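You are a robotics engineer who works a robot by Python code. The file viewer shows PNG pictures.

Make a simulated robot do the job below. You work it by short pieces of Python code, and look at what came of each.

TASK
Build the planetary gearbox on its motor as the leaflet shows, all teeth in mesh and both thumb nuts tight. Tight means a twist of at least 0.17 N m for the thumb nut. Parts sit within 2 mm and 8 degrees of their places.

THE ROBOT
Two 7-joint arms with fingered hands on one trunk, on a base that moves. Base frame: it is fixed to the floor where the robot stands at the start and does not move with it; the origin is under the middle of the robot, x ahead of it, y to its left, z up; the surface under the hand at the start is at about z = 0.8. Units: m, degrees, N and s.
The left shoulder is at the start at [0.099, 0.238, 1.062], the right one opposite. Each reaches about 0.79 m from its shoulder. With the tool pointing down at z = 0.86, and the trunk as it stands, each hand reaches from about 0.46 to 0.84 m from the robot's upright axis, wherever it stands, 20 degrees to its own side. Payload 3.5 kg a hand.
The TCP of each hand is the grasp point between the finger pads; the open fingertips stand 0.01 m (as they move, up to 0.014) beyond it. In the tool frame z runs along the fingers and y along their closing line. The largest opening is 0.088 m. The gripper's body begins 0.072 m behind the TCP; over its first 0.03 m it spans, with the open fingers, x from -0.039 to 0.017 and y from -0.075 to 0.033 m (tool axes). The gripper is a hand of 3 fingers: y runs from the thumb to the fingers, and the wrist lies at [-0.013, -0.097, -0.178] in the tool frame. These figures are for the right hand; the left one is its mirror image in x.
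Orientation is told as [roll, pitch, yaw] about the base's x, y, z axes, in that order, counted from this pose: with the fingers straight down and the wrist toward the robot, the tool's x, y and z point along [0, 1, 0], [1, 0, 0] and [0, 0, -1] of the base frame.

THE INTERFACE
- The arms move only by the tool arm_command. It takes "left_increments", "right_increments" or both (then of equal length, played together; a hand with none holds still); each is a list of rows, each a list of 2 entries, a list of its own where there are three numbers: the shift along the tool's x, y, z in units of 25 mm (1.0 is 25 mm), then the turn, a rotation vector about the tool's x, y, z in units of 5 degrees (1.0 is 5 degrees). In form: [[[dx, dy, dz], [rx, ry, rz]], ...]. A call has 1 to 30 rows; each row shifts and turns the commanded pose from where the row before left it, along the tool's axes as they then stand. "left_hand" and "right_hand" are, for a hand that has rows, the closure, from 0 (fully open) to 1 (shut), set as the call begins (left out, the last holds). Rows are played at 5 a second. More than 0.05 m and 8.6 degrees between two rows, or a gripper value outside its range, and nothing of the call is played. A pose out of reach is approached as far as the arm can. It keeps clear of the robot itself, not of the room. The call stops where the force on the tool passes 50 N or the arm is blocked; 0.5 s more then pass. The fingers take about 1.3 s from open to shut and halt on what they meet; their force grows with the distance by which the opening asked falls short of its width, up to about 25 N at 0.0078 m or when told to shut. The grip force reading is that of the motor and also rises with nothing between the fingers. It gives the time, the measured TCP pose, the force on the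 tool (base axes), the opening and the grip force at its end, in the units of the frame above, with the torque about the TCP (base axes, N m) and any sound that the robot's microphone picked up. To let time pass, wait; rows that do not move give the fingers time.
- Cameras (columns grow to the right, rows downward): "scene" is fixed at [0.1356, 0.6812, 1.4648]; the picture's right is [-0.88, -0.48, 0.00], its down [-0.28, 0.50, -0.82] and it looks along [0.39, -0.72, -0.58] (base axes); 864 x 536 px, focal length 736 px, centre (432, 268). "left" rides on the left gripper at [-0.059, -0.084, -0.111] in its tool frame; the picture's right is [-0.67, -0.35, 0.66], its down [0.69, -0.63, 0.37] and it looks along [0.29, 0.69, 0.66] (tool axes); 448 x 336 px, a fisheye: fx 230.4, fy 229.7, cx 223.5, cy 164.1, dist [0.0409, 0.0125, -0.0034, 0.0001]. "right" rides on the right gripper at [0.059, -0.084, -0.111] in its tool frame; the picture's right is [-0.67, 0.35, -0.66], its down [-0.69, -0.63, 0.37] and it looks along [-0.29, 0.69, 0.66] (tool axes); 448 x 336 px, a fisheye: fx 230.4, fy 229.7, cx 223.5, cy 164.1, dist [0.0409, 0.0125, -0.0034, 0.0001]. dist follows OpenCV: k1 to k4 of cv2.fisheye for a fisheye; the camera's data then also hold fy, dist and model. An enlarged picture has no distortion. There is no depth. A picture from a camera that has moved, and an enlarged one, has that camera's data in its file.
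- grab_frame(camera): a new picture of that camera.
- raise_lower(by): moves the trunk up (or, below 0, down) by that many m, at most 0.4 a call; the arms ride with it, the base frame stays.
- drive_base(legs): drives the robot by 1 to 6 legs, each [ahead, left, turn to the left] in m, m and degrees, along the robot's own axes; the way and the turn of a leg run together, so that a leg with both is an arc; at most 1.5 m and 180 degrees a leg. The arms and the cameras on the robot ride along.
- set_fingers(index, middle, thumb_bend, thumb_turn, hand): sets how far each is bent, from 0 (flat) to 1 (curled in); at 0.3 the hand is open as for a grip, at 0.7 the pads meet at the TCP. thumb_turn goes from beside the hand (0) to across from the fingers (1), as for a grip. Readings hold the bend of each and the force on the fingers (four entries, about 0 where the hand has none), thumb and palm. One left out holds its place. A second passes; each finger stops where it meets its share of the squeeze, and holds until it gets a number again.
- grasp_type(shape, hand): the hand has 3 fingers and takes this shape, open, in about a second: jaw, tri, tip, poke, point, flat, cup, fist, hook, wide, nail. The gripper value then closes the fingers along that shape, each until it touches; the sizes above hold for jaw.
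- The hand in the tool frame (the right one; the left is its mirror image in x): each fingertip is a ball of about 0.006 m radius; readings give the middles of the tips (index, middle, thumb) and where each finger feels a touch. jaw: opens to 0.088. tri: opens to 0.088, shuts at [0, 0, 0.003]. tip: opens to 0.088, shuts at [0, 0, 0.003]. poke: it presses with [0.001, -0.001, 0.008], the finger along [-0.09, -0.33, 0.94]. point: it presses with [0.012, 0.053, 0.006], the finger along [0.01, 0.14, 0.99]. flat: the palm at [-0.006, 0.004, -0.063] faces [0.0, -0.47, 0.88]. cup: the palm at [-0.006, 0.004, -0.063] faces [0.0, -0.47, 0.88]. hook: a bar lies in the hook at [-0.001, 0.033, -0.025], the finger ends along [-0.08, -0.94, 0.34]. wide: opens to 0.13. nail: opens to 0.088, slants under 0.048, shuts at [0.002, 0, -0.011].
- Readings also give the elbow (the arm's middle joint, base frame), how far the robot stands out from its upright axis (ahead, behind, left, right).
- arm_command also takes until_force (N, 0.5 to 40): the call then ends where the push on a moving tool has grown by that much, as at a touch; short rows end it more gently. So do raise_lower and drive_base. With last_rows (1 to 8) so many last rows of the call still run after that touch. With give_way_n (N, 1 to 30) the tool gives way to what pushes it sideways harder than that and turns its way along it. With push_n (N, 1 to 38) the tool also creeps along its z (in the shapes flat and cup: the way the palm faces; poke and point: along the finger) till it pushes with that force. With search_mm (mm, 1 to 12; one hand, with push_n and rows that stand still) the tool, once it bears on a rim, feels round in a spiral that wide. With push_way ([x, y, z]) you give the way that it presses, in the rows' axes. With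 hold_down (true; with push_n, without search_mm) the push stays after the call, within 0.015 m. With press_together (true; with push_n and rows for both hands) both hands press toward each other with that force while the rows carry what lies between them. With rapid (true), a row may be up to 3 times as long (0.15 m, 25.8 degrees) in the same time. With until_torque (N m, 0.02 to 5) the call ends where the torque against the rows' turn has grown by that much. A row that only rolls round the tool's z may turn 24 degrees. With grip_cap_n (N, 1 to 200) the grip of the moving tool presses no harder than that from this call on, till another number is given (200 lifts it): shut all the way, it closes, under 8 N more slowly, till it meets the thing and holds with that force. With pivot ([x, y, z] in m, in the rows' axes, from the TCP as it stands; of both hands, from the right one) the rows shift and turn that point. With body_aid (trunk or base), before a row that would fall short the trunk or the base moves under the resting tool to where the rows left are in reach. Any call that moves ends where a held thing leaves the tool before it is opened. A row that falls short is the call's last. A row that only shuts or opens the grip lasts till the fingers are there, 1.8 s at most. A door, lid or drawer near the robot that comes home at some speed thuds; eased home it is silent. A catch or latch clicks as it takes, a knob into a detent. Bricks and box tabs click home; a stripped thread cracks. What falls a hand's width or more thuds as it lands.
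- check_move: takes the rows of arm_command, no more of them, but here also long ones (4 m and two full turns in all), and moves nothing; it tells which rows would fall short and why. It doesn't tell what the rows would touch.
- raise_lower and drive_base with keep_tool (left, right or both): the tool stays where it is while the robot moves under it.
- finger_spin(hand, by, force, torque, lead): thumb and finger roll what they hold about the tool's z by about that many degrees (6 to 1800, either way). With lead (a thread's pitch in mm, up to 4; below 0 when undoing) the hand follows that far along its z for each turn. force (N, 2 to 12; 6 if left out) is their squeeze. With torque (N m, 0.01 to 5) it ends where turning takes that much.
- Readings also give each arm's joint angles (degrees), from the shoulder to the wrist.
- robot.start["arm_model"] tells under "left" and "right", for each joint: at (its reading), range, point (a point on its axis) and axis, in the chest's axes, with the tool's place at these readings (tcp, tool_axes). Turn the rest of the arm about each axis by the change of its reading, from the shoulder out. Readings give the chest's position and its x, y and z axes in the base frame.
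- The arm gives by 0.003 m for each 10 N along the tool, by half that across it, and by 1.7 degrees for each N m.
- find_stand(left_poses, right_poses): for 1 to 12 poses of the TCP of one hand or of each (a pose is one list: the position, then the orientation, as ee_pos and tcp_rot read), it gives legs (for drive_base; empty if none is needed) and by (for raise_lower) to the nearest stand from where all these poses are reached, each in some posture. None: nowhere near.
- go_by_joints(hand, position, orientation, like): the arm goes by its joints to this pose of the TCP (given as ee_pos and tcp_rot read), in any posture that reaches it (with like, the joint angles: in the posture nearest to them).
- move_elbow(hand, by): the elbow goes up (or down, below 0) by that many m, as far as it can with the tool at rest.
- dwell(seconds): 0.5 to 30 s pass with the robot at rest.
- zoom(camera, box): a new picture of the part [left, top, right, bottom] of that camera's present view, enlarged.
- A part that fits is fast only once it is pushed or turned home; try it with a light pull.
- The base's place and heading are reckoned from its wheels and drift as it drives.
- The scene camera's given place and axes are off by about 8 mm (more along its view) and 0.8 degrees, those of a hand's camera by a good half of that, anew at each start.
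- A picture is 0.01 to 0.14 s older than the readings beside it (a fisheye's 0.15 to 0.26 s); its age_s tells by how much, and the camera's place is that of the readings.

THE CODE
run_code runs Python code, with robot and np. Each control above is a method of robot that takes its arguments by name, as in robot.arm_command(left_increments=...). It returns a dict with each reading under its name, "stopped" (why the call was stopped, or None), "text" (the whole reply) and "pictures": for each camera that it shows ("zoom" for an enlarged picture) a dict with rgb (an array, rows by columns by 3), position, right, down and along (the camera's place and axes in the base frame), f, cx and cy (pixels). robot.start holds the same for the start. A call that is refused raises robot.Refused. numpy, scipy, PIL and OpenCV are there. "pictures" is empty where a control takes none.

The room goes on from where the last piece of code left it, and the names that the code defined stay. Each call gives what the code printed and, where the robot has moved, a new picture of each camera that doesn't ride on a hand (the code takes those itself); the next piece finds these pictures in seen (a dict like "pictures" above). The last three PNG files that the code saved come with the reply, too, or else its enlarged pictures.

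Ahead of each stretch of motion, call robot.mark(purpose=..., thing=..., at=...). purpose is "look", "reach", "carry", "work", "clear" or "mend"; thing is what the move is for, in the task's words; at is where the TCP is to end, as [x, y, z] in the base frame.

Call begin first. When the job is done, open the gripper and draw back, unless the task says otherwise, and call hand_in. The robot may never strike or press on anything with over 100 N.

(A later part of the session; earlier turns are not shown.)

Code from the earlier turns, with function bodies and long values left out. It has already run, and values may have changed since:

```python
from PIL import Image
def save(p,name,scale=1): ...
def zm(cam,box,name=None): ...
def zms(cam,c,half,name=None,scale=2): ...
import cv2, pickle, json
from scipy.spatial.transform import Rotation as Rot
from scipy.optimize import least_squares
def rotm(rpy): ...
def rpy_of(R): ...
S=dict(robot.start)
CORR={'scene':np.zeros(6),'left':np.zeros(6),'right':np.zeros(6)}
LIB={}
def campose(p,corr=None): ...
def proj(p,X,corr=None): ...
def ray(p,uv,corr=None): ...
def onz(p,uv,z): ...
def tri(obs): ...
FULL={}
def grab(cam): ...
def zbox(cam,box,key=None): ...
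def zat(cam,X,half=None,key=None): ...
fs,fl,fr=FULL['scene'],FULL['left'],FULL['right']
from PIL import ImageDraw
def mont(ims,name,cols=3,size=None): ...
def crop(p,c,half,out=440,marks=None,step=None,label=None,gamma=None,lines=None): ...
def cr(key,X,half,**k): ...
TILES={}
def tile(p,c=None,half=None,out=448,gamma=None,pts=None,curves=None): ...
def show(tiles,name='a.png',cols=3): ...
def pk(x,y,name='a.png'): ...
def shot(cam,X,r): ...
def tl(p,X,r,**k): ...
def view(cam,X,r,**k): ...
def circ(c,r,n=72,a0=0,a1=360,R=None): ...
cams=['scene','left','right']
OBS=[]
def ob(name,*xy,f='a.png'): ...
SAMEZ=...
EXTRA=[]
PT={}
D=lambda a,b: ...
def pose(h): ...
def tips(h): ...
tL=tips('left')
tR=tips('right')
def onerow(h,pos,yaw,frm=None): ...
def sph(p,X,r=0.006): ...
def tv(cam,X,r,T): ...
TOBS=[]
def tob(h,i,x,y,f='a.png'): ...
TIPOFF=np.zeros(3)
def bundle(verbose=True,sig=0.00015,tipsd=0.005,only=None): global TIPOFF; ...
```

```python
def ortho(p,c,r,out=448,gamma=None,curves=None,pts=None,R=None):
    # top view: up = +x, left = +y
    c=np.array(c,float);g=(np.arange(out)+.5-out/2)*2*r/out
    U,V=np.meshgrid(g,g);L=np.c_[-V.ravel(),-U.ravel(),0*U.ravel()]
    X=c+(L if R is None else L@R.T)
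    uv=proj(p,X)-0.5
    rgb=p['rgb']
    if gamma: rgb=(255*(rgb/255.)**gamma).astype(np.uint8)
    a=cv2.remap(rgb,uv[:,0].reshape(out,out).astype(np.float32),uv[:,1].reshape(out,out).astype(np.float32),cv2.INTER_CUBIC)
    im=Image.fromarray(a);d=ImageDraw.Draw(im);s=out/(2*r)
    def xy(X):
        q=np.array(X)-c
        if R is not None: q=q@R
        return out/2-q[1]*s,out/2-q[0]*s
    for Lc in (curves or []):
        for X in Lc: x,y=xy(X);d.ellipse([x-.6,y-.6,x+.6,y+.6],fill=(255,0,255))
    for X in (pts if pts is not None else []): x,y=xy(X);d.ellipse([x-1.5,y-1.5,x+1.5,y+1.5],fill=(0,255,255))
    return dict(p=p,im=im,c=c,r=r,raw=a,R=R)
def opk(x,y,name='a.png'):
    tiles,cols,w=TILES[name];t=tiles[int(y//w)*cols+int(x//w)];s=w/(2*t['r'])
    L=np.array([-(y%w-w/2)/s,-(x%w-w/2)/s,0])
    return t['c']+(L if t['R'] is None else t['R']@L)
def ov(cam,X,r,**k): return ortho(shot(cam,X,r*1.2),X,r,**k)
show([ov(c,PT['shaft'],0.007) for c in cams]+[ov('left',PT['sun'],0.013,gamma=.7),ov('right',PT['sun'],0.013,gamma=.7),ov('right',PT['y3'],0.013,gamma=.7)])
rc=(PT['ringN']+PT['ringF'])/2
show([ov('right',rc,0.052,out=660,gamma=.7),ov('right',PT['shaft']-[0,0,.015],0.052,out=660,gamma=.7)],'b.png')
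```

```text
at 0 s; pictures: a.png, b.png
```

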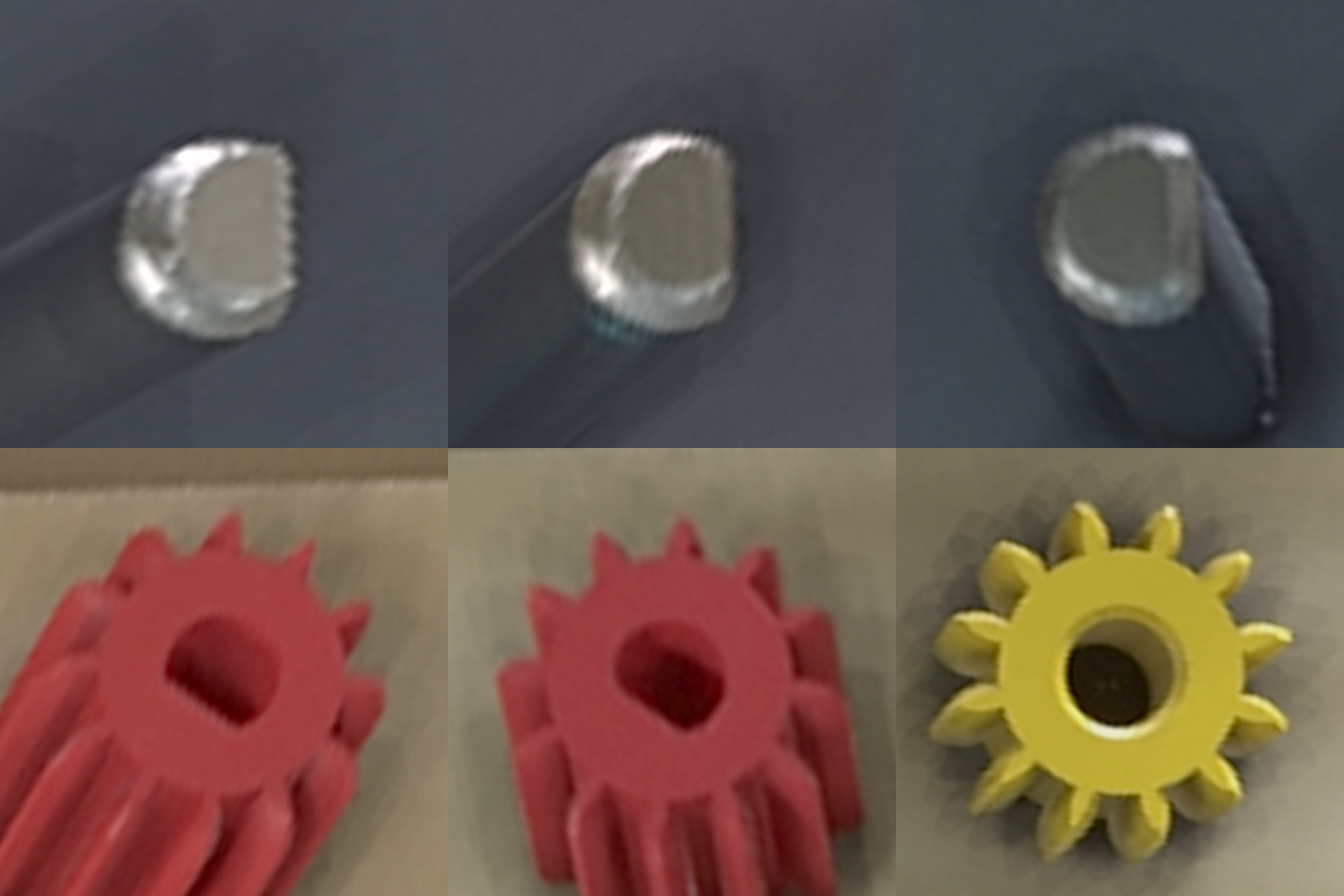

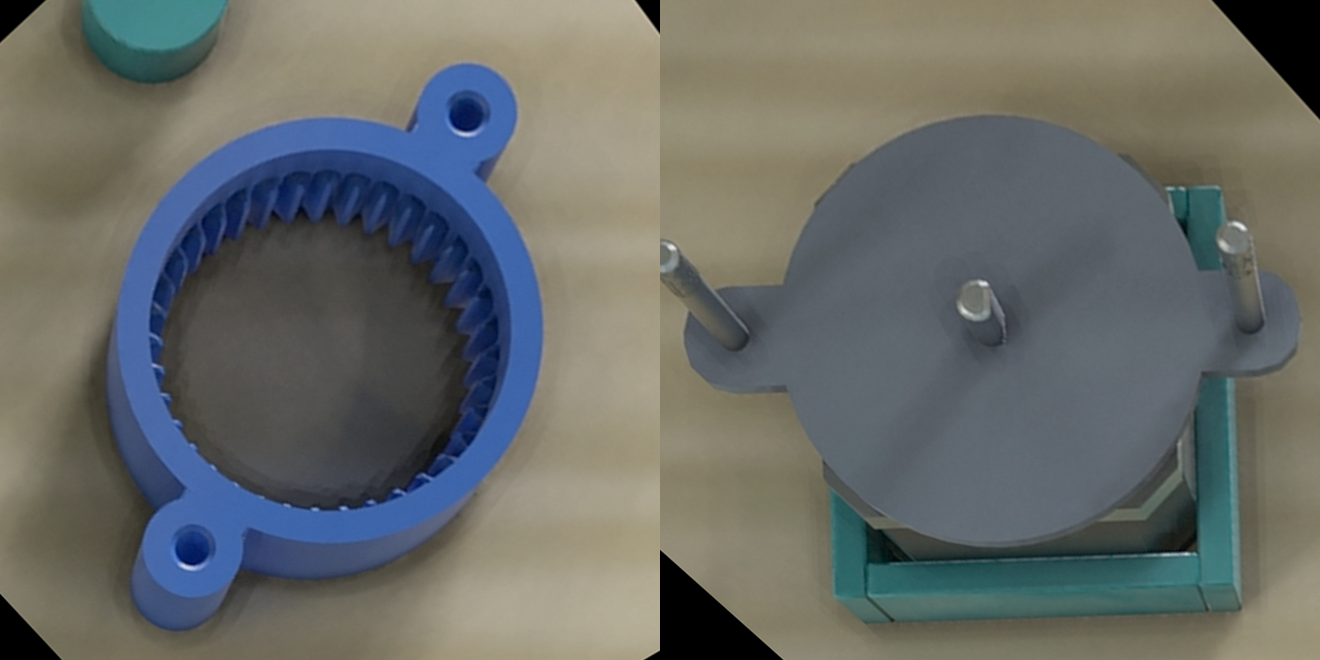

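```python
from scipy.spatial.transform import Slerp
def upd(r):
    global LAST
    LAST=r
    for k,v in r.items():
        if k not in('pictures',): S[k]=v
    return r
def rep(h,r=None):
    r=r or LAST
    print(f"t={S['time_s']} stop={r.get('stopped')} pos={S[h+'_ee_pos']} rot={S[h+'_tcp_rot']} F={S[h+'_ft_force']} M={S[h+'_moment']} w={S[h+'_width']} grip={S[h+'_finger_force']} ff={S[h+'_finger forces']}\n   tips={S[h+'_fingertips']} q={S[h+'_joint angles']}")
def toR(o): 
    o=np.array(o,float)
    return rotm([0,0,float(o)]) if o.ndim==0 else (rotm(o) if o.ndim==1 else o)
def plan(h,wps,v=0.2,w=38,blend=0.03,vend=None,acc=0.5,frm=None,n=None):
    """wps: list of (pos, yaw|rpy|R|None). Corners are rounded; eases in and out."""
    p0,Rr=frm or pose(h);Ps=[np.array(p0,float)]+[np.array(a,float) for a,_ in wps]
    dense=[Ps[0]];idx=[0]
    for i in range(1,len(Ps)):
        if i<len(Ps)-1:
            a,b,c=Ps[i-1],Ps[i],Ps[i+1];la,lc=np.linalg.norm(b-a),np.linalg.norm(c-b)
            ba=min(blend,la*(.5 if i>1 else .8));bc=min(blend,lc*(.5 if i<len(Ps)-2 else .7))
            s=b+(a-b)*ba/max(la,1e-9);e=b+(c-b)*bc/max(lc,1e-9);st=dense[-1]
            dense+=[st+(s-st)*t for t in np.linspace(0,1,60)[1:]]
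            idx.append(len(dense)+14)
            dense+=[(1-t)**2*s+2*t*(1-t)*b+t*t*e for t in np.linspace(0,1,31)[1:]]
        else:
            st=dense[-1];dense+=[st+(Ps[i]-st)*t for t in np.linspace(0,1,60)[1:]];idx.append(len(dense)-1)
    dense=np.array(dense);sl=np.r_[0,np.cumsum(np.linalg.norm(np.diff(dense,axis=0),axis=1)+1e-7)]
    ks=[0.];kr=[Rr]
    for (a,o),i in zip(wps,idx[1:]):
        if o is not None: ks.append(sl[i]);kr.append(toR(o))
    if ks[-1]<sl[-1]: ks.append(sl[-1]);kr.append(kr[-1])
    sp=Slerp(ks,Rot.from_matrix(np.array(kr)));Rd=sp(sl)
    ang=np.r_[0,np.degrees((Rd[:-1].inv()*Rd[1:]).magnitude())]
    de=np.maximum(np.r_[0,np.diff(sl)],ang/w*v);u=np.cumsum(de);L=u[-1]
    um=(u[1:]+u[:-1])/2;vv=np.minimum(v,np.minimum(np.sqrt(2*acc*um)+.004,np.sqrt(2*acc*.5*(L-um))+.004))
    T=np.r_[0,np.cumsum(de[1:]/vv)];N=n or max(1,int(np.ceil(T[-1]/0.2)))
    tt=np.linspace(0,T[-1],N+1)[1:];ss=np.clip(np.interp(tt,T,sl),0,sl[-1])
    return [(np.array([np.interp(s,sl,dense[:,k]) for k in range(3)]),sp(s).as_matrix()) for s in ss]
def rows(h,poses,frm=None):
    p,R=frm or pose(h);out=[]
    for q,Q in poses:
        out.append([[float(x) for x in R.T@(q-p)/0.025],[float(x) for x in np.degrees(Rot.from_matrix(R.T@Q).as_rotvec())/5]]);p,R=q,Q
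    return out
def go(h,wps,hand=None,check=True,v=0.2,w=38,blend=0.03,n=None,acc=0.5,pad=0,**kw):
    rr=rows(h,plan(h,wps,v=v,w=w,blend=blend,n=n,acc=acc))+[[[0,0,0],[0,0,0]]]*pad
    assert len(rr)<=30,len(rr)
    if check:
        t=robot.check_move(**{h+'_increments':rr})['text']
        if 'every row is in reach' not in t: print(t);raise Exception('reach')
    a={h+'_increments':rr}
    if hand is not None: a[h+'_hand']=float(hand)
    r=upd(robot.arm_command(**a,**kw));print(len(rr),'rows',end=' ');rep(h);return r
def fresh():
    for c in cams: grab(c)
robot.mark(purpose='reach',thing='carrier',at=[0.562,0.147,0.83])
r=go('left',[([0.562,0.147,0.90],0)],hand=0.25)
print(r['text'])
fresh()
show([view(c,PT['car']+[0,0,.008],0.03) for c in cams]+[view(c,PT['shaft'],0.055) for c in cams]+[view('left',PT['y2'],0.015),view('left',PT['sun'],0.015,gamma=.7),tile(FULL['left'],half=224)])
```

```text
10 rows t=3.6 stop=None pos=[0.5611, 0.1474, 0.9018] rot=[0.1, 0.0, 0.0] F=[-0.7, 0.3, 0.3] M=[-0.03, 0.0, 0.02] w=0.0649 grip=0.0 ff=[0.0, 0.1, 0.0, 0.0, 0.0, 0.0]
   tips=[[-0.005, 0.0396, 0.0026], [0.0089, 0.0388, 0.0033], [-0.0004, -0.0397, 0.0031]] q=[72.8, 54.1, -44.1, 115.0, 85.1, -113.2, 102.1]
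time_s: 3.6
left_ee_pos: [0.5611, 0.1474, 0.9018]
left_tcp_rot: [0.1, 0.0, 0.0]
left_ft_force: [-0.7, 0.3, 0.3]
left_moment: [-0.03, 0.0, 0.02]
left_width: 0.0649
left_finger_force: 0.0
left_shape: jaw
left_bend: [0.4, 0.4, 0.4, 0.99]
left_finger forces: [0.0, 0.1, 0.0, 0.0, 0.0, 0.0]
left_fingertips: [[-0.005, 0.0396, 0.0026], [0.0089, 0.0388, 0.0033], [-0.0004, -0.0397, 0.0031]]
left_joint angles: [72.8, 54.1, -44.1, 115.0, 85.1, -113.2, 102.1]
left_elbow: [0.3426, 0.41, 1.0049]
right_ee_pos: [0.4494, -0.0939, 1.1522]
right_tcp_rot: [0.0, 0.2, 0.0]
right_ft_force: [-0.3, -0.2, 0.3]
right_moment: [-0.01, -0.03, 0.03]
right_width: 0.0875
right_finger_force: 0.0
right_shape: jaw
right_bend: [0.3, 0.3, 0.3, 0.97]
right_finger forces: [0.1, 0.0, 0.0, 0.0, 0.0, 0.0]
right_fingertips: [[0.0055, 0.049, 0.0022], [-0.0093, 0.05, 0.003], [0.0002, -0.0496, 0.0006]]
right_joint angles: [138.8, 66.6, -75.3, 114.0, -119.6, 112.7, -138.2]
right_elbow: [0.2911, -0.3798, 1.2701]
left joints allow a turn about the tool's z of: [140.0, -50.0]
trunk travel left (down, up): [-0.15, 0.305]
robot x, y, heading: [0.001, 0.0, -0.1]
stands out: [0.621, 0.234, 0.481, 0.44]
chest position: [0.0472, -0.0012, 1.0671]
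chest axes: [[0.9691, -0.0001, -0.2466], [0.0, 1.0, -0.0002], [0.2466, 0.0002, 0.9691]]
at 4 s; pictures: scene, a.png
```

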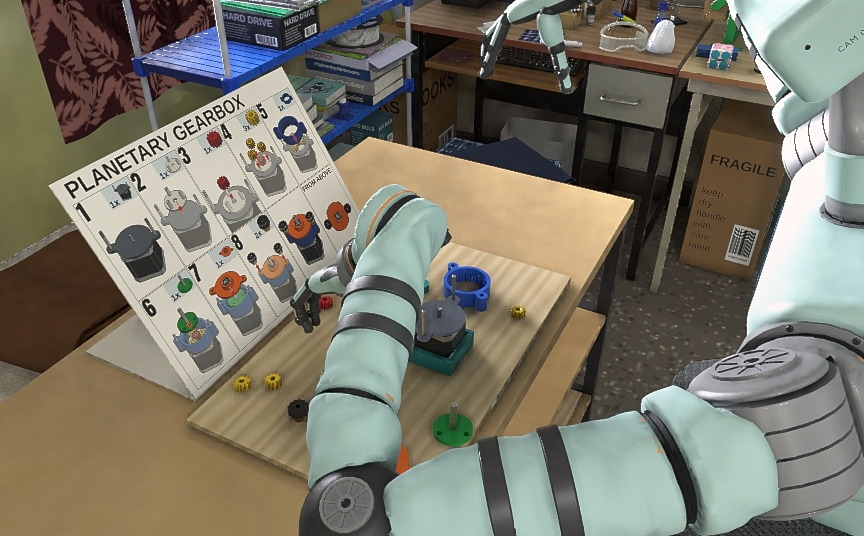

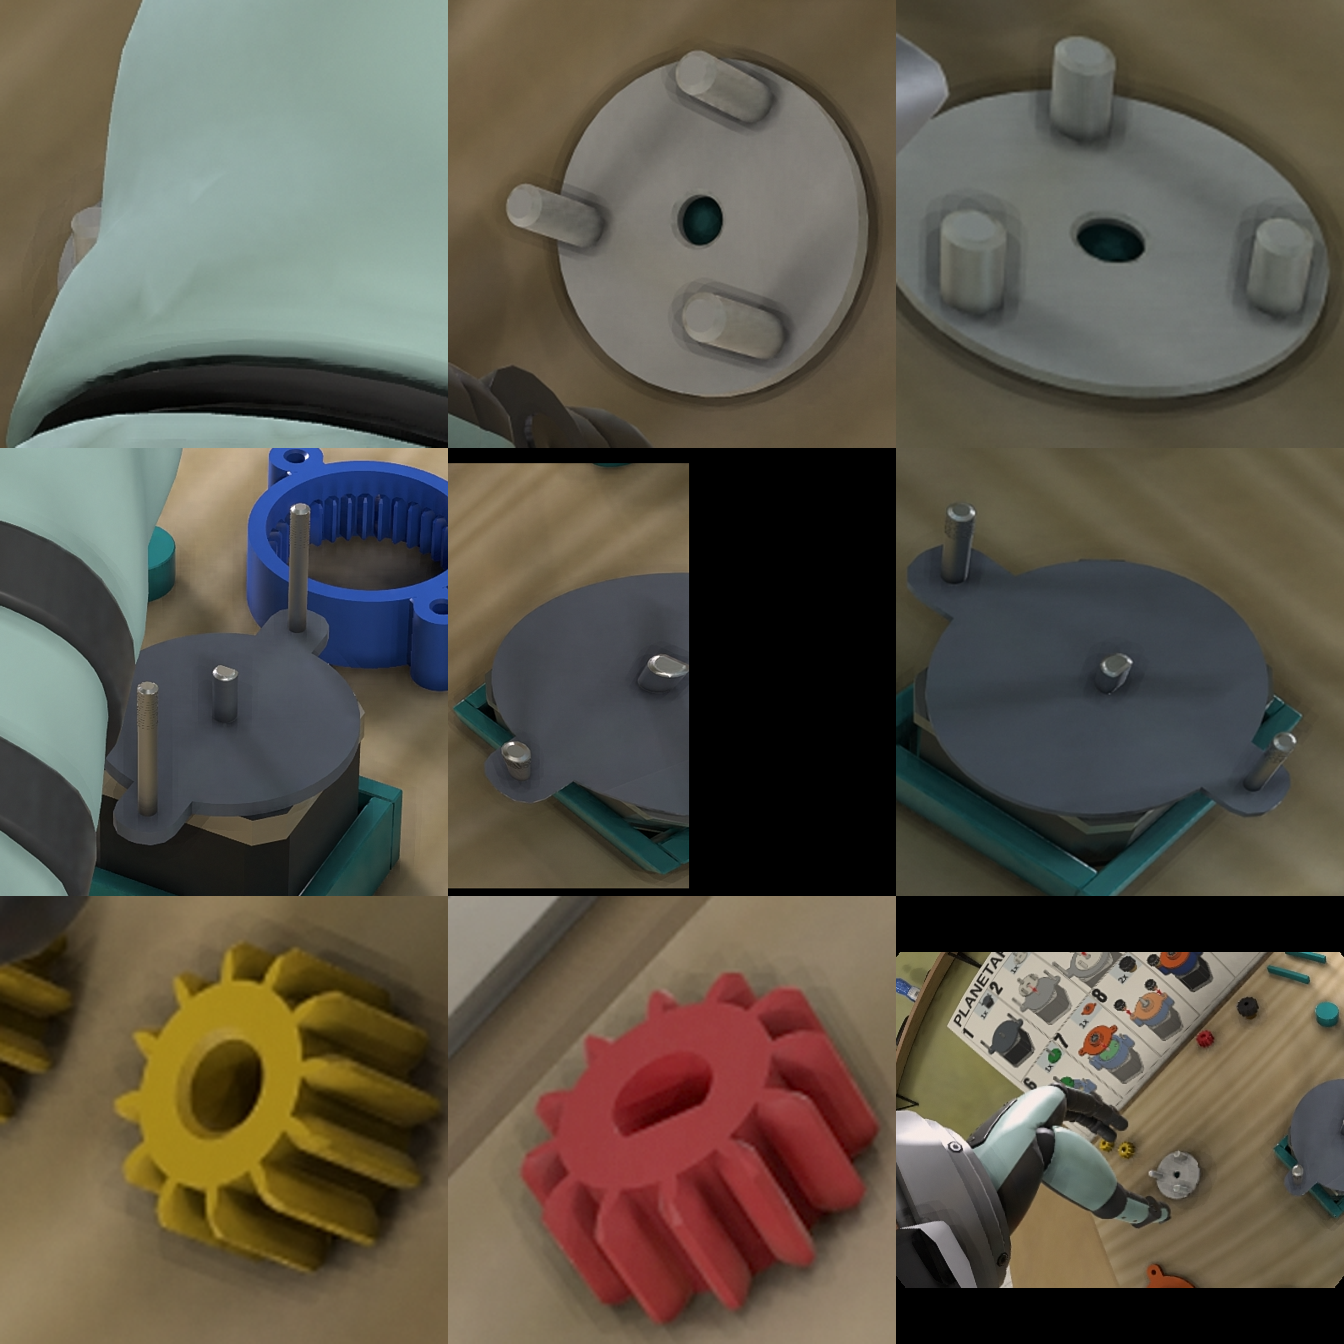

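```python
ob('pinA',(694,73),(1281,233)); ob('pinB',(522,206),(1082,50)); ob('pinC',(703,319),(970,225)); ob('car',(700,219),(1110,239))
ob('shaft',(224,671),(666,664),(1115,665)); ob('studL',(147,687),(516,752),(959,512)); ob('studR',(300,508),(1285,741))
ob('y2',(220,1083)); ob('sun',(661,1093)); ob('ringF',(295,456)); ob('ringN',(439,607))
PERR={}
def ekey(p): return None if p['cam']=='scene' else (p['cam'],)+tuple(np.round(p['position'],4))
def campose(p,corr=None,pe=None):
    if '_R' not in p:
        R=np.array([p['right'],p['down'],p['along']]).T;U,_,Vt=np.linalg.svd(R);p['_R']=U@Vt
    R=p['_R'];c=CORR[p['cam']] if corr is None else corr
    e=PERR.get(ekey(p),np.zeros(6)) if pe is None else pe
    C=np.array(p['position'])+R@c[:3];R2=R@Rot.from_rotvec(c[3:]).as_matrix()
    if p['cam']!='scene':
        T=tcp_of(p)[0];Q=Rot.from_rotvec(e[3:]).as_matrix();C=T+e[:3]+Q@(C-T);R2=Q@R2
    return C,R2
MOUNT={}
for h in ['left','right']:
    p=LIB['full0'+h];R=np.array([p['right'],p['down'],p['along']]).T;U,_,Vt=np.linalg.svd(R);R=U@Vt
    tp,tR0=np.array(robot.start[h+'_ee_pos']),rotm(robot.start[h+'_tcp_rot'])
    MOUNT[h]=(tR0.T@(np.array(p['position'])-tp),tR0.T@R);print(MOUNT[h])
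def tcp_of(p):
    m,Rm=MOUNT[p['cam']];Rt=p['_R']@Rm.T;return np.array(p['position'])-Rt@m,Rt
def camdir(p,uv):
    if p.get('model')=='fisheye':
        x=(uv[0]-p['cx'])/p['f'];y=(uv[1]-p['cy'])/p['fy'];td=np.hypot(x,y);th=td;k=p['dist']
        for _ in range(20): th=td/(1+k[0]*th**2+k[1]*th**4+k[2]*th**6+k[3]*th**8)
        d=np.array([np.sin(th)*x/td,np.sin(th)*y/td,np.cos(th)])
    else: d=np.array([(uv[0]-p['cx'])/p['f'],(uv[1]-p['cy'])/p['f'],1])
    return d/np.linalg.norm(d)
for n in ['pinA','car','shaft','studL','studR']:
    o=[q for q in OBS if q[0]==n and q[1]['cam']=='right'];print(n,np.degrees(camdir(o[1][1],o[1][2])-camdir(o[0][1],o[0][2])))
for h in ['left','right']:
    p=FULL[h];campose(p);T,Rt=tcp_of(p);print(h,T,rpy_of(Rt),S[h+'_ee_pos'],S[h+'_tcp_rot'])
```

```text
(array([-0.059 , -0.0842, -0.1096]), array([[-0.6711,  0.6846,  0.2846],
       [-0.3487, -0.6302,  0.6937],
       [ 0.6543,  0.3663,  0.6616]]))
(array([ 0.057 , -0.0853, -0.1111]), array([[-0.6685, -0.687 , -0.2847],
       [ 0.3504, -0.6287,  0.6943],
       [-0.656 ,  0.3644,  0.661 ]]))
pinA [-0.0391 -0.0908 -0.056 ]
car [-0.0272 -0.0448 -0.036 ]
shaft [-0.0335 -0.0867 -0.0226]
studL [-0.0543 -0.0678 -0.0552]
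studR [-0.0413 -0.0969 -0.0169]
left [0.5614 0.1474 0.9028] [ 0.0449  0.0281 -0.0402] [0.5611, 0.1474, 0.9018] [0.1, 0.0, 0.0]
right [ 0.4513 -0.0931  1.1516] [ 0.0344  0.0995 -0.1154] [0.4494, -0.0939, 1.1522] [0.0, 0.2, 0.0]
at 4 s; pictures: none, as the robot has not moved
```

```python
Rm_l=np.array([[-0.6711,0.6846,0.2846],[-0.3489,-0.6300,0.6938],[0.6543,0.3663,0.6616]]);U,_,Vt=np.linalg.svd(Rm_l);Rm_l=U@Vt
Rm_r=np.diag([-1,1,1.])@Rm_l@np.diag([-1,1,1.])
MOUNT={'left':(np.array([-0.059,-0.084,-0.111]),Rm_l),'right':(np.array([0.059,-0.084,-0.111]),Rm_r)}
print(Rm_r)
TOBS=[(h,i,LIB['full0'+h],t,p,uv) for h,i,_,t,p,uv in TOBS]
def tob(h,i,x,y,f='a.png'):
    p,uv=pk(x,y,f);TOBS.append((h,i,FULL[h],np.array(S[h+'_fingertips'][i]),p,uv))
PSD=[0.0005,0.1]
def bundle(verbose=True,sig=0.00012,tipsd=0.003,only=None):
    global TIPOFF
    names=sorted({o[0] for o in OBS if len({ekey(q[1]) for q in OBS if q[0]==o[0]})>1})
    obs=[o for o in OBS if o[0] in names]
    for o in obs: campose(o[1])
    keys=sorted({ekey(o[1]) for o in obs if o[1]['cam']!='scene'});nk=len(keys);ki={k:i for i,k in enumerate(keys)}
    X0=np.array([PT[n] if n in PT else tri([(o[1],o[2]) for o in obs if o[0]==n])[0] for n in names]);ni={n:i for i,n in enumerate(names)}
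    C0=np.array([o[1]['position'] for o in obs]);R0_=np.array([o[1]['_R'] for o in obs]);d0=np.array([camdir(o[1],o[2]) for o in obs])
    T0=np.array([tcp_of(o[1])[0] if o[1]['cam']!='scene' else np.zeros(3) for o in obs])
    ci=np.array([cams.index(o[1]['cam']) for o in obs]);ei=np.array([ki.get(ekey(o[1]),nk) for o in obs]);xi=np.array([ni[o[0]] for o in obs])
    sg=np.array([o[1].get('sig',sig) for o in obs])[:,None]
    o1=21+6*nk
    def res(x):
        co=x[:18].reshape(3,6);to=x[18:21];E=np.r_[x[21:o1].reshape(-1,6),np.zeros((1,6))];XX=x[o1:].reshape(-1,3);X=dict(zip(names,XX))
        RR=Rot.from_rotvec(co[:,3:]).as_matrix()[ci];Q=Rot.from_rotvec(E[:,3:]).as_matrix()[ei]
        C=C0+np.einsum('nij,nj->ni',R0_,co[ci,:3]);C=T0+E[ei,:3]+np.einsum('nij,nj->ni',Q,C-T0)
        d=np.einsum('nij,nj->ni',Q@R0_@RR,d0);v=XX[xi]-C
        r=list(((v-d*np.sum(v*d,1)[:,None])/sg).ravel())
        for h,i,ph,t,p,uv in TOBS:
            tp,tR_=tcp_of(ph);c=co[cams.index(p['cam'])]
            Cc,Rc=campose(p,c,np.zeros(6));dd=Rc@camdir(p,uv)
            Xt=tp+tR_@(t+to*[1 if h=='right' else -1,1,1]);r+=list(np.cross(Xt-Cc,dd)/(0.0006 if p['cam']==h else 0.001))
        r+=list(to/tipsd)
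        for i,c in enumerate(cams):
            s=(0.006,0.006,0.012,.009,.009,.009) if c=='scene' else (0.0035,0.0035,0.006,.005,.005,.005)
            r+=list(co[i]/np.array(s))
        r+=list((E[:-1]/np.r_[[PSD[0]]*3,[np.radians(PSD[1])]*3]).ravel())
        for g in SAMEZ:
            g=[n for n in g if n in X]
            for n in g[1:]: r.append((X[n][2]-X[g[0]][2])/0.0001)
        for f in EXTRA: r+=list(np.atleast_1d(f(X)))
        return np.array(r)
    x0=np.r_[np.concatenate([CORR[c] for c in cams]),TIPOFF,np.concatenate([PERR.get(k,np.zeros(6)) for k in keys]),X0.ravel()]
    s=least_squares(res,x0,x_scale=0.001,loss='soft_l1',f_scale=2.5,max_nfev=40)
    x=s.x;CORR.update({c:x[6*i:6*i+6].copy() for i,c in enumerate(cams)});TIPOFF=x[18:21].copy()
    for k in keys: PERR[k]=x[21+6*ki[k]:27+6*ki[k]].copy()
    X=dict(zip(names,x[o1:].reshape(-1,3).copy()));PT.update(X)
    cov=np.linalg.inv(s.jac.T@s.jac);sd=np.sqrt(np.diag(cov))
    if verbose:
        print('cost',round(s.cost,1),'tipoff',TIPOFF*1000,sd[18:21]*1000)
        for i,c in enumerate(cams): print(c,np.round(CORR[c][:3]*1000,2),np.round(np.degrees(CORR[c][3:]),2),'sd',np.round(sd[6*i:6*i+3]*1000,2),np.round(np.degrees(sd[6*i+3:6*i+6]),2))
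        if verbose>1:
            for k in keys: print(k[0],np.array(k[1:]),np.round(PERR[k][:3]*1000,2),np.round(np.degrees(PERR[k][3:]),2))
        r=res(x);k=3*len(obs)
        print('tip res',[round(float(np.linalg.norm(r[k+3*i:k+3*i+3])),1) for i in range(len(TOBS))])
        for j,n in enumerate(names):
            if only is None or n in only: print(n,np.round(X[n],4),'sd',np.round(sd[o1+3*j:o1+3+3*j]*1000,1),'res',' '.join(f"{o[1]['cam'][0]}{np.linalg.norm(r[3*i:3*i+3])*sg[i,0]*1000:.2f}" for i,o in enumerate(obs) if o[0]==n))
bundle(2)
print(D('studL','studR'),D('ringN','ringF'),D('lidF','lidN'),D('pinA','pinB'),D('pinA','pinC'),D('pinB','pinC'),D('gh1','gh2'))
```

```text
[[-0.671  -0.6847 -0.2845]
 [ 0.3488 -0.6301  0.6938]
 [-0.6543  0.3663  0.6616]]
Traceback (most recent call last):
  File "code18", line 57, in <module>
    bundle(2)
    ~~~~~~^^^
  File "code18", line 43, in bundle
    s=least_squares(res,x0,x_scale=0.001,loss='soft_l1',f_scale=2.5,max_nfev=40)
  File "code18", line 29, in res
    tp,tR_=tcp_of(ph);c=co[cams.index(p['cam'])]
           ~~~~~~^^^^
  File "code17", line 22, in tcp_of
    m,Rm=MOUNT[p['cam']];Rt=p['_R']@Rm.T;return np.array(p['position'])-Rt@m,Rt
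                            ~^^^^^^
KeyError: '_R'
at 4 s; pictures: none, as the robot has not moved
```

```python
def tcp_of(p):
    if '_R' not in p:
        R=np.array([p['right'],p['down'],p['along']]).T;U,_,Vt=np.linalg.svd(R);p['_R']=U@Vt
    m,Rm=MOUNT[p['cam']];Rt=p['_R']@Rm.T;return np.array(p['position'])-Rt@m,Rt
bundle(2)
print(D('studL','studR'),D('ringN','ringF'),D('lidF','lidN'),D('pinA','pinB'),D('pinA','pinC'),D('pinB','pinC'),D('gh1','gh2'))
for p in [LIB['full0left'],FULL['left'],LIB['full0right'],FULL['right']]:
    T,Rt=tcp_of(p);print(p['cam'],T,rpy_of(Rt))
```

```text
cost 75.0 tipoff [ 2.9211 -2.541   1.186 ] [0.5691 2.282  2.1928]
scene [-0.21 -2.38 18.49] [-0.   -0.41 -0.65] sd [2.25 1.99 2.38] [0.07 0.09 0.06]
left [ -0.75  -4.62 -10.22] [ 0.02 -0.36  0.07] sd [1.54 1.55 2.42] [0.1 0.1 0.1]
right [-3.62 -2.95  5.06] [-0.23  0.35 -0.07] sd [1.56 1.54 2.47] [0.11 0.12 0.1 ]
left [0.3117 0.2549 1.1938] [ 0.12 -0.29  0.34] [ 0.   -0.12  0.02]
left [0.4772 0.0884 1.0124] [-0.48  0.08 -0.15] [ 0.03  0.08 -0.02]
right [ 0.3661 -0.0375  1.2625] [-0.18  0.65  0.26] [ 0.03 -0.05 -0.07]
right [ 0.3663 -0.036   1.2628] [-0.03 -0.94 -0.12] [-0.08  0.03  0.03]
tip res [0.6, 0.1, 0.5, 1.2, 1.2, 1.1, 0.7, 1.9, 1.0, 0.1, 1.0]
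car [0.5651 0.1454 0.8269] sd [2.4 0.5 2.3] res s0.16 l0.07 r0.28 l0.01 r0.14
gh1 [0.4177 0.1565 0.8178] sd [2.3 0.6 2.3] res s0.08 l0.08
gh2 [0.3903 0.1424 0.8178] sd [2.3 0.6 2.3] res s0.05 l0.04
gtop [0.4086 0.1408 0.8553] sd [2.3 0.6 2.3] res s0.07 l0.07
lid [0.4582 0.2221 0.8251] sd [2.3 0.6 2.3] res s0.00 l0.00
lidF [0.4993 0.2211 0.816 ] sd [2.4 0.6 2.3] res s0.15 l0.13
lidN [0.4179 0.2227 0.8159] sd [2.3 0.6 2.3] res s0.10 l0.08
nutA [0.5749 0.212  0.831 ] sd [2.4 0.6 2.3] res s0.02 l0.09 r0.09
nutB [ 0.6539 -0.0357  0.831 ] sd [2.4 0.6 2.3] res r0.11 l0.14
pinA [0.573  0.1296 0.8442] sd [2.4 0.5 2.3] res s0.07 l0.17 r0.11 l0.14 r0.14
pinB [0.5747 0.1605 0.8442] sd [2.4 0.5 2.3] res s0.11 l0.31 r0.24 l0.10 r0.11
pinC [0.547  0.1465 0.8441] sd [2.4 0.5 2.3] res s0.04 l0.04 r0.16 l0.15 r0.17
ringF [ 0.5502 -0.1244  0.8355] sd [2.4 0.7 2.3] res l0.06 r0.04 s0.04
ringN [ 0.4811 -0.0804  0.8355] sd [2.4 0.6 2.3] res s0.24 l0.22 r0.05 s0.74
shaft [0.4887 0.0304 0.8858] sd [2.3 0.4 2.3] res s0.08 l0.36 r0.20 s0.17 l0.24 r0.15
studL [0.4872 0.071  0.9096] sd [2.3 0.4 2.3] res l0.17 r0.09 s0.05 l0.08 r0.13
studR [ 0.49   -0.0104  0.9095] sd [2.3 0.4 2.3] res l0.14 r0.11 s0.22 r0.21
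sun [0.6745 0.0241 0.8239] sd [2.4 0.5 2.3] res l0.07 r0.08 l0.01
y1 [0.6658 0.207  0.8241] sd [2.4 0.6 2.3] res s0.05 l0.13 r0.06
y2 [0.6353 0.1852 0.8241] sd [2.4 0.6 2.3] res s0.08 l0.07 r0.21 l0.30
y3 [ 0.4293 -0.0907  0.8241] sd [2.4 0.6 2.3] res s0.01 r0.01
81.44226029883896 81.95967582403823 81.40537717233711 30.921102842802153 30.994033859470573 30.99754341446381 30.85873762192185
left [0.3957 0.3139 1.0828] [ 0.0019 -0.0017  0.0098]
left [0.5612 0.1474 0.9014] [ 0.0468  0.0264 -0.0305]
right [ 0.45   -0.0966  1.1515] [-0.1489  0.1109  0.1252]
right [ 0.4501 -0.0952  1.1518] [-0.1145  0.1103  0.0097]
at 4 s; pictures: none, as the robot has not moved
```

```python
def tpose(h):
    p=FULL[h];T,Rt=tcp_of(p);e=PERR.get(ekey(p),np.zeros(6))
    return T+e[:3],Rot.from_rotvec(e[3:]).as_matrix()@Rt
def tips(h,off=True):
    p,R=tpose(h);return p+(np.array(S[h+'_fingertips'])+(TIPOFF*[1 if h=='right' else -1,1,1] if off else 0))@R.T
tL=tips('left');tR=tips('right')
show([tv('scene',tL[0],0.025,tL),tv('right',tL[0],0.025,tL),tv('right',tL[2],0.025,tL),
tv('left',tL[0],0.02,tL),tv('left',tL[2],0.02,tL),tv('scene',tR[2],0.025,tR),tv('scene',tR[0],0.025,tR),tv('right',tR[0],0.02,tR),tv('right',tR[2],0.02,tR)])
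```

```text
at 4 s; pictures: a.png
```

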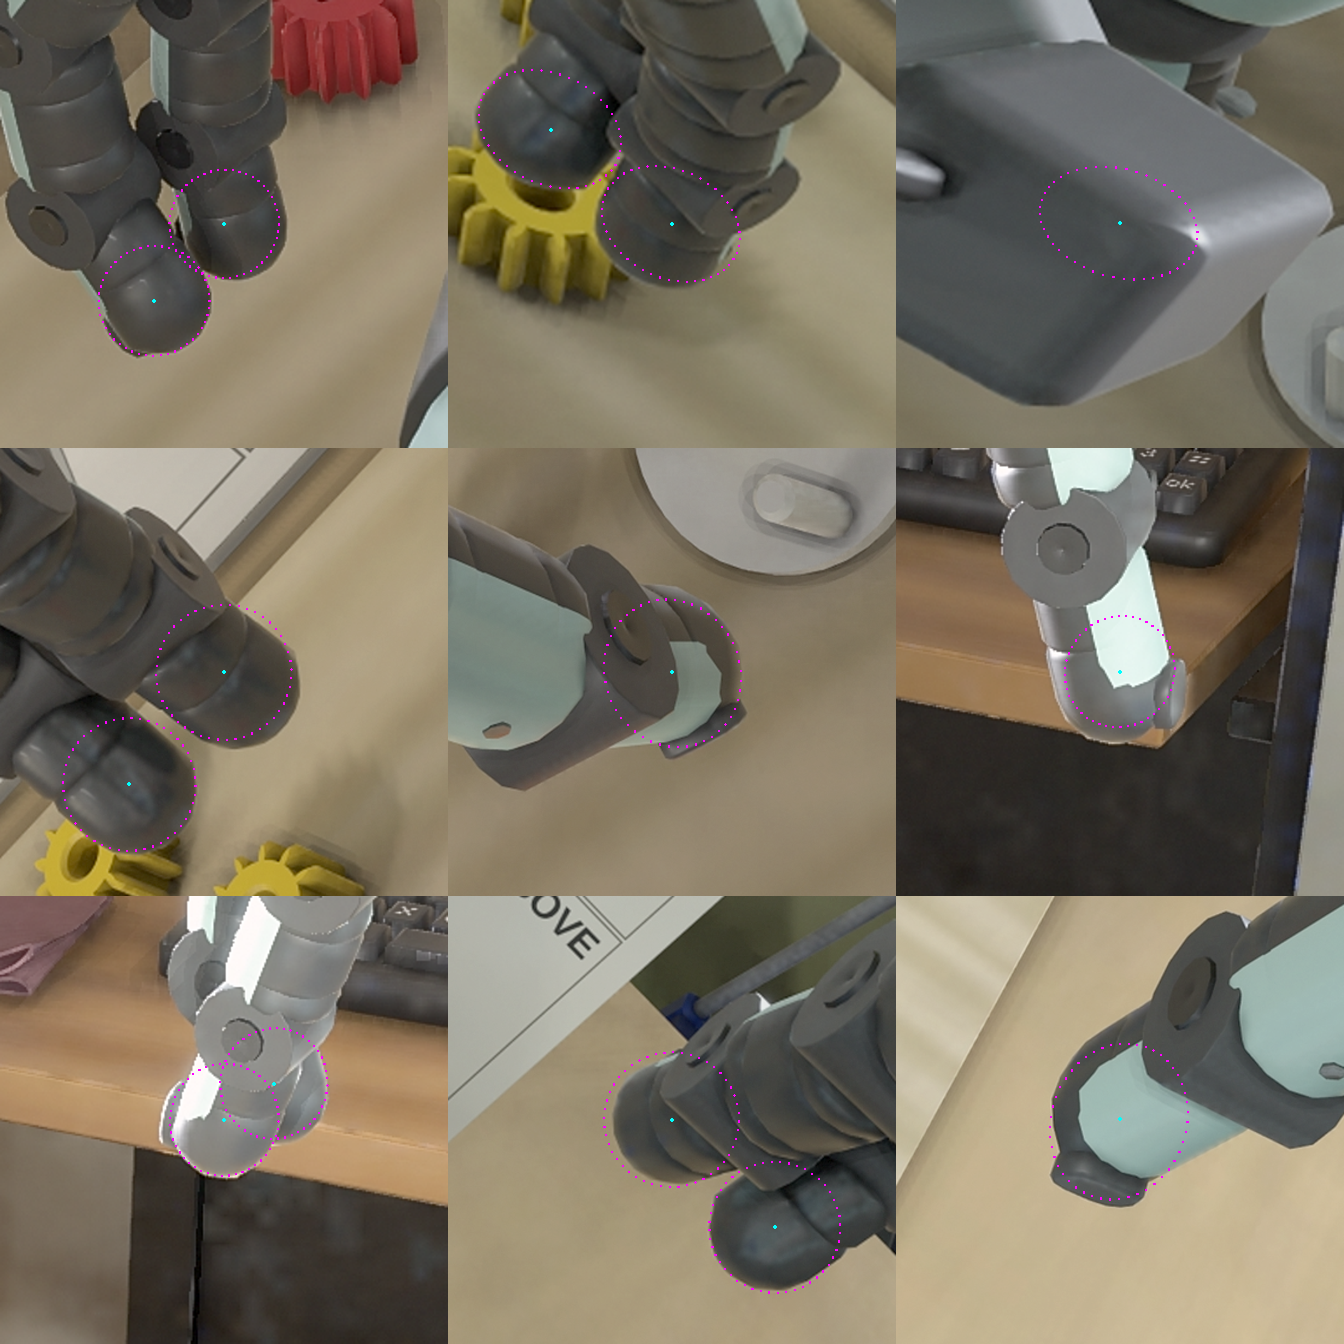

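```python
tob('left',0,229,224);tob('left',1,154,300);tob('left',0,668,227);tob('left',1,549,129);tob('left',0,229,677);tob('left',1,130,786);tob('left',2,673,670);tob('right',2,1113,683);tob('right',0,223,1121)
bundle(only=['car','shaft'])
EST={h:(tpose(h)[0],rotm([0,0,0])) for h in ['left','right']}
def pose(h): return EST[h]
def go(h,wps,hand=None,check=True,v=0.2,w=38,blend=0.03,n=None,acc=0.5,pad=0,**kw):
    ps=plan(h,wps,v=v,w=w,blend=blend,n=n,acc=acc)
    rr=rows(h,ps)+[[[0,0,0],[0,0,0]]]*pad
    assert len(rr)<=30,len(rr)
    if check:
        t=robot.check_move(**{h+'_increments':rr})['text']
        if 'every row is in reach' not in t: print(t);raise Exception('reach')
    a={h+'_increments':rr}
    if hand is not None: a[h+'_hand']=float(hand)
    r=upd(robot.arm_command(**a,**kw));print(len(rr),'rows',end=' ');rep(h)
    if r['stopped'] or 'push_n' in kw: EST[h]=(np.array(S[h+'_ee_pos']),ps[-1][1] if not r['stopped'] else rotm(S[h+'_tcp_rot']));print('EST from reading')
    else: EST[h]=ps[-1]
    return r
def still(h,n=1,hand=None,**kw):
    a={h+'_increments':[[[0,0,0],[0,0,0]]]*n}
    if hand is not None: a[h+'_hand']=float(hand)
    r=upd(robot.arm_command(**a,**kw));rep(h);return r
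def toff(h): return TIPOFF*[1 if h=='right' else -1,1,1]
def tcp_for(h,X,yaw,g):  # g: point in the reading's tool frame that is to lie at X
    return np.array(X)-toR(yaw)@(np.array(g)+toff(h))
tg=tcp_for('left',PT['car']-[0,0,.0005],0,[0.001,0,0.0035]);print(EST['left'][0],tg)
r=go('left',[(tg+[0,0,.035],0),(tg,0)],v=0.1)
fresh();tL=tips('left')
show([tv('left',PT['car'],0.045,tL),tv('right',PT['car'],0.045,tL),tv('scene',PT['car'],0.055,tL)])
```

```text
cost 77.3 tipoff [ 2.6246 -2.5179  1.2488] [0.4832 2.2754 2.1911]
scene [-0.38 -2.3  17.49] [ 0.   -0.41 -0.63] sd [2.22 1.98 2.27] [0.07 0.08 0.06]
left [ -0.96  -4.49 -10.21] [ 0.04 -0.36  0.07] sd [1.52 1.53 2.4 ] [0.1  0.1  0.09]
right [-3.53 -2.83  5.09] [-0.26  0.4  -0.06] sd [1.55 1.53 2.46] [0.1  0.11 0.09]
tip res [0.8, 0.3, 0.5, 1.3, 1.1, 1.3, 0.8, 1.8, 1.1, 0.1, 1.0, 0.8, 0.2, 0.6, 0.7, 0.8, 0.1, 0.4, 0.9, 0.2]
car [0.5655 0.1455 0.8266] sd [2.3 0.5 2.3] res s0.16 l0.06 r0.29 l0.02 r0.14
shaft [0.4889 0.0304 0.8856] sd [2.3 0.4 2.3] res s0.07 l0.36 r0.20 s0.17 l0.24 r0.15
[0.5609 0.1473 0.9011] [0.568  0.1471 0.8309]
5 rows t=4.9 stop=None pos=[0.5663, 0.1467, 0.8331] rot=[0.1, 0.0, 0.0] F=[0.7, 0.7, 0.8] M=[0.03, 0.0, 0.0] w=0.0649 grip=0.0 ff=[0.0, 0.0, 0.1, 0.1, 0.0, 0.0]
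   tips=[[-0.005, 0.0396, 0.0026], [0.0089, 0.0388, 0.0033], [-0.0004, -0.0397, 0.0031]] q=[64.9, 50.7, -46.6, 112.1, 71.6, -104.4, 96.9]
at 5 s; pictures: scene, a.png
```

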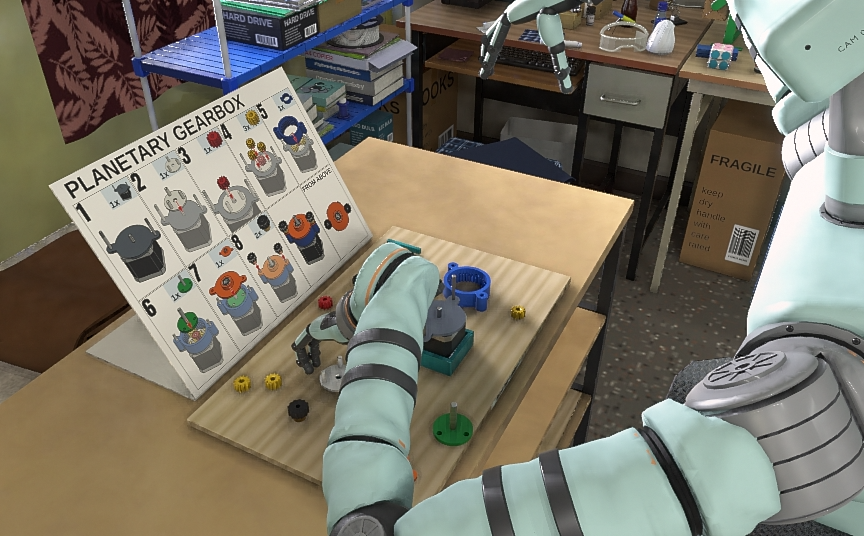

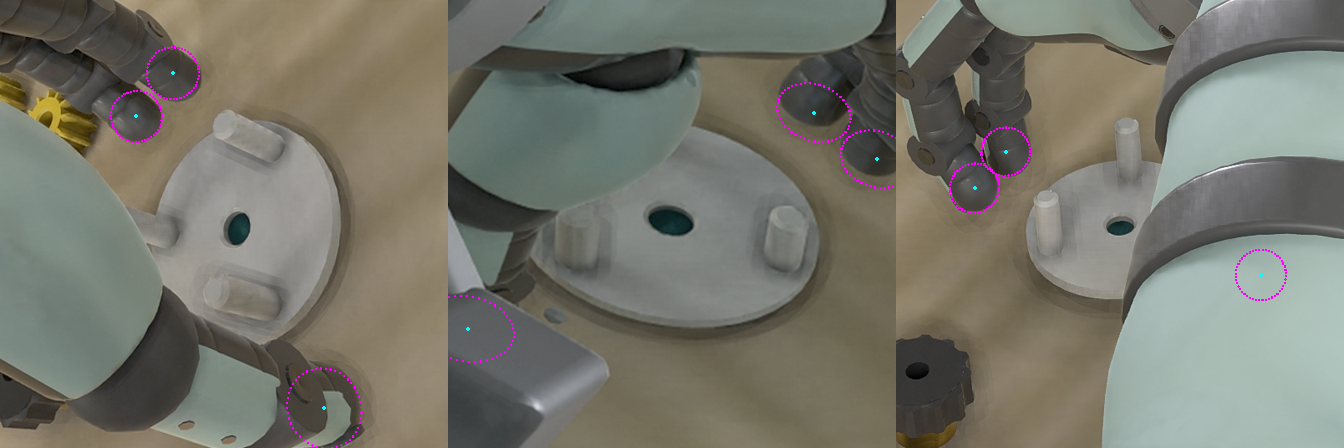

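```python
from scipy import ndimage as ndi
def sample(p,X,blur=0.7):
    key=('_b',blur)
    if key not in p: p[key]=cv2.GaussianBlur(np.sqrt(p['rgb'].astype(np.float32)/255)*255,(0,0),blur)
    sh=X.shape[:-1];uv=(proj(p,X.reshape(-1,3))-0.5).astype(np.float32);H,W=p['rgb'].shape[:2]
    ok=(uv[:,0]>1)&(uv[:,0]<W-2)&(uv[:,1]>1)&(uv[:,1]<H-2)
    a=np.stack([ndi.map_coordinates(p[key][:,:,k],[uv[:,1],uv[:,0]],order=1,mode='nearest') for k in range(3)],-1)
    return a.reshape(sh+(3,)),ok.reshape(sh)
def fitc(p,c,r,w=0.003,rtol=0.05,arc=None,n=120,fixr=False,tol=0.00012,R=None):
    """horizontal circle at height c[2]; returns centre, radius, inlier points"""
    c=np.array(c,float);R=np.eye(3) if R is None else R
    a=np.radians(np.linspace(*(arc or (0,360)),n,endpoint=False));u=np.c_[np.cos(a),np.sin(a),0*a]@R.T
    C,Rc=campose(p);px=np.linalg.norm(c-C)/p['f'];dr=min(px/2,0.00005*2)
    # coarse: vote on a gradient image in the plane
    ext=r*(1+rtol)+w+0.0005;st=max(px*.7,ext/200);g=np.arange(-ext,ext+st,st);G=np.stack(np.meshgrid(g,g,indexing='ij'),-1)
    I,ok=sample(p,c+np.concatenate([G,0*G[...,:1]],-1)@R.T)
    gx=ndi.gaussian_filter(I,(1,1,0),order=(1,0,0));gy=ndi.gaussian_filter(I,(1,1,0),order=(0,1,0));gx[~ok]=0;gy[~ok]=0
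    m=int(w/st);best=(-1,);N=len(g);ca,sa=np.cos(a),np.sin(a)
    for rr in ([r] if rtol==0 else np.arange(r*(1-rtol),r*(1+rtol)+1e-9,max(st/2,r*rtol/5))):
        acc=np.zeros((2*m+1,2*m+1))
        for k in range(0,n,2):
            i=int(round((rr*ca[k]+ext)/st));j=int(round((rr*sa[k]+ext)/st))
            if i-m<0 or j-m<0 or i+m>=N or j+m>=N: continue
            A=gx[i-m:i+m+1,j-m:j+m+1];B=gy[i-m:i+m+1,j-m:j+m+1]
            rad=np.linalg.norm(A*ca[k]+B*sa[k],axis=-1);tan=np.linalg.norm(-A*sa[k]+B*ca[k],axis=-1)
            acc+=np.sqrt(np.maximum(rad-1.5*tan,0))
        k=np.unravel_index(acc.argmax(),acc.shape)
        if acc[k]>best[0]: best=(acc[k],rr,(k[0]-m)*st,(k[1]-m)*st)
    _,rr,dx,dy=best;cc=c+R@[dx,dy,0]
    for ww in (max(3*st,.0003),max(2*st,.0002)):
        rho=np.arange(-ww,ww+1e-9,ww/12);X=cc+(rr+rho)[None,:,None]*u[:,None,:]
        I,ok=sample(p,X);gr=np.linalg.norm(ndi.gaussian_filter1d(I,1.5,axis=1,order=1,mode='nearest'),axis=-1)
        k=gr.argmax(1);s=gr.max(1);good=ok.all(1)&(k>1)&(k<len(rho)-2)&(s>0.15*np.percentile(s,80))
        E=X[np.arange(n),k][good]
        if len(E)<8: return cc,rr,E
        L=(E-c)@R;l0=(cc-c)@R
        f=lambda x: np.hypot(L[:,0]-x[0],L[:,1]-x[1])-(r if fixr else x[2])
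        so=least_squares(f,[l0[0],l0[1],rr],loss='cauchy',f_scale=max(tol/2,px/3),x_scale=.001);cc=c+R@[so.x[0],so.x[1],0];rr=r if fixr else so.x[2]
    return cc,rr,E[np.abs(f(so.x))<max(tol,px*.7)]
def fc(cam,c,r,name=None,gamma=.7,p=None,**k):
    w=k.get('w',0.003);p=p or shot(cam,c,(r+w)*1.25);cc,rr,E=fitc(p,c,r,**k)
    print(cam,name,'c',np.round(cc,5),'d',np.round((cc-c)[:2]*1000,2),'r',round(rr*1000,3),'n',len(E))
    t=ortho(p,c,(r+w)*1.1,gamma=gamma,curves=[E],pts=[cc]);t.update(cc=cc,rr=rr,name=name);return t
def addob(t,name=None,sig=None):
    OBS.append((name or t['name'],t['p'],proj(t['p'],t['cc'])))
T=[fc('left',PT['car'],0.0228,'car',w=.004),fc('right',PT['car'],0.0228,'car'),fc('left',PT['nutB'],0.0025,'nutB',w=.005,rtol=.15),fc('right',PT['nutB'],0.0025,'nutB',rtol=.15),fc('left',PT['y2'],0.0039,'y2',rtol=.1),fc('right',PT['shaft']-[0,0,.014],0.0337,'flange')]
show(T)
Image.fromarray(FULL['left']['rgb']).resize((896,672),Image.LANCZOS).save('b.png')
```

```text
left car c [0.5615 0.1424 0.8266] d [-4.05 -3.06] r 21.731 n 52
right car c [0.5655 0.1463 0.8266] d [-0.01  0.76] r 23.626 n 51
left nutB c [ 0.6495 -0.0323  0.8307] d [-4.82  3.53] r 2.654 n 120
right nutB c [ 0.6548 -0.0349  0.8307] d [0.45 0.98] r 2.613 n 120
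left y2 c [0.6368 0.1823 0.8238] d [ 1.   -2.97] r 3.392 n 39
right flange c [0.4895 0.0311 0.8716] d [0.56 0.7 ] r 33.719 n 91
at 5 s; pictures: a.png, b.png
```

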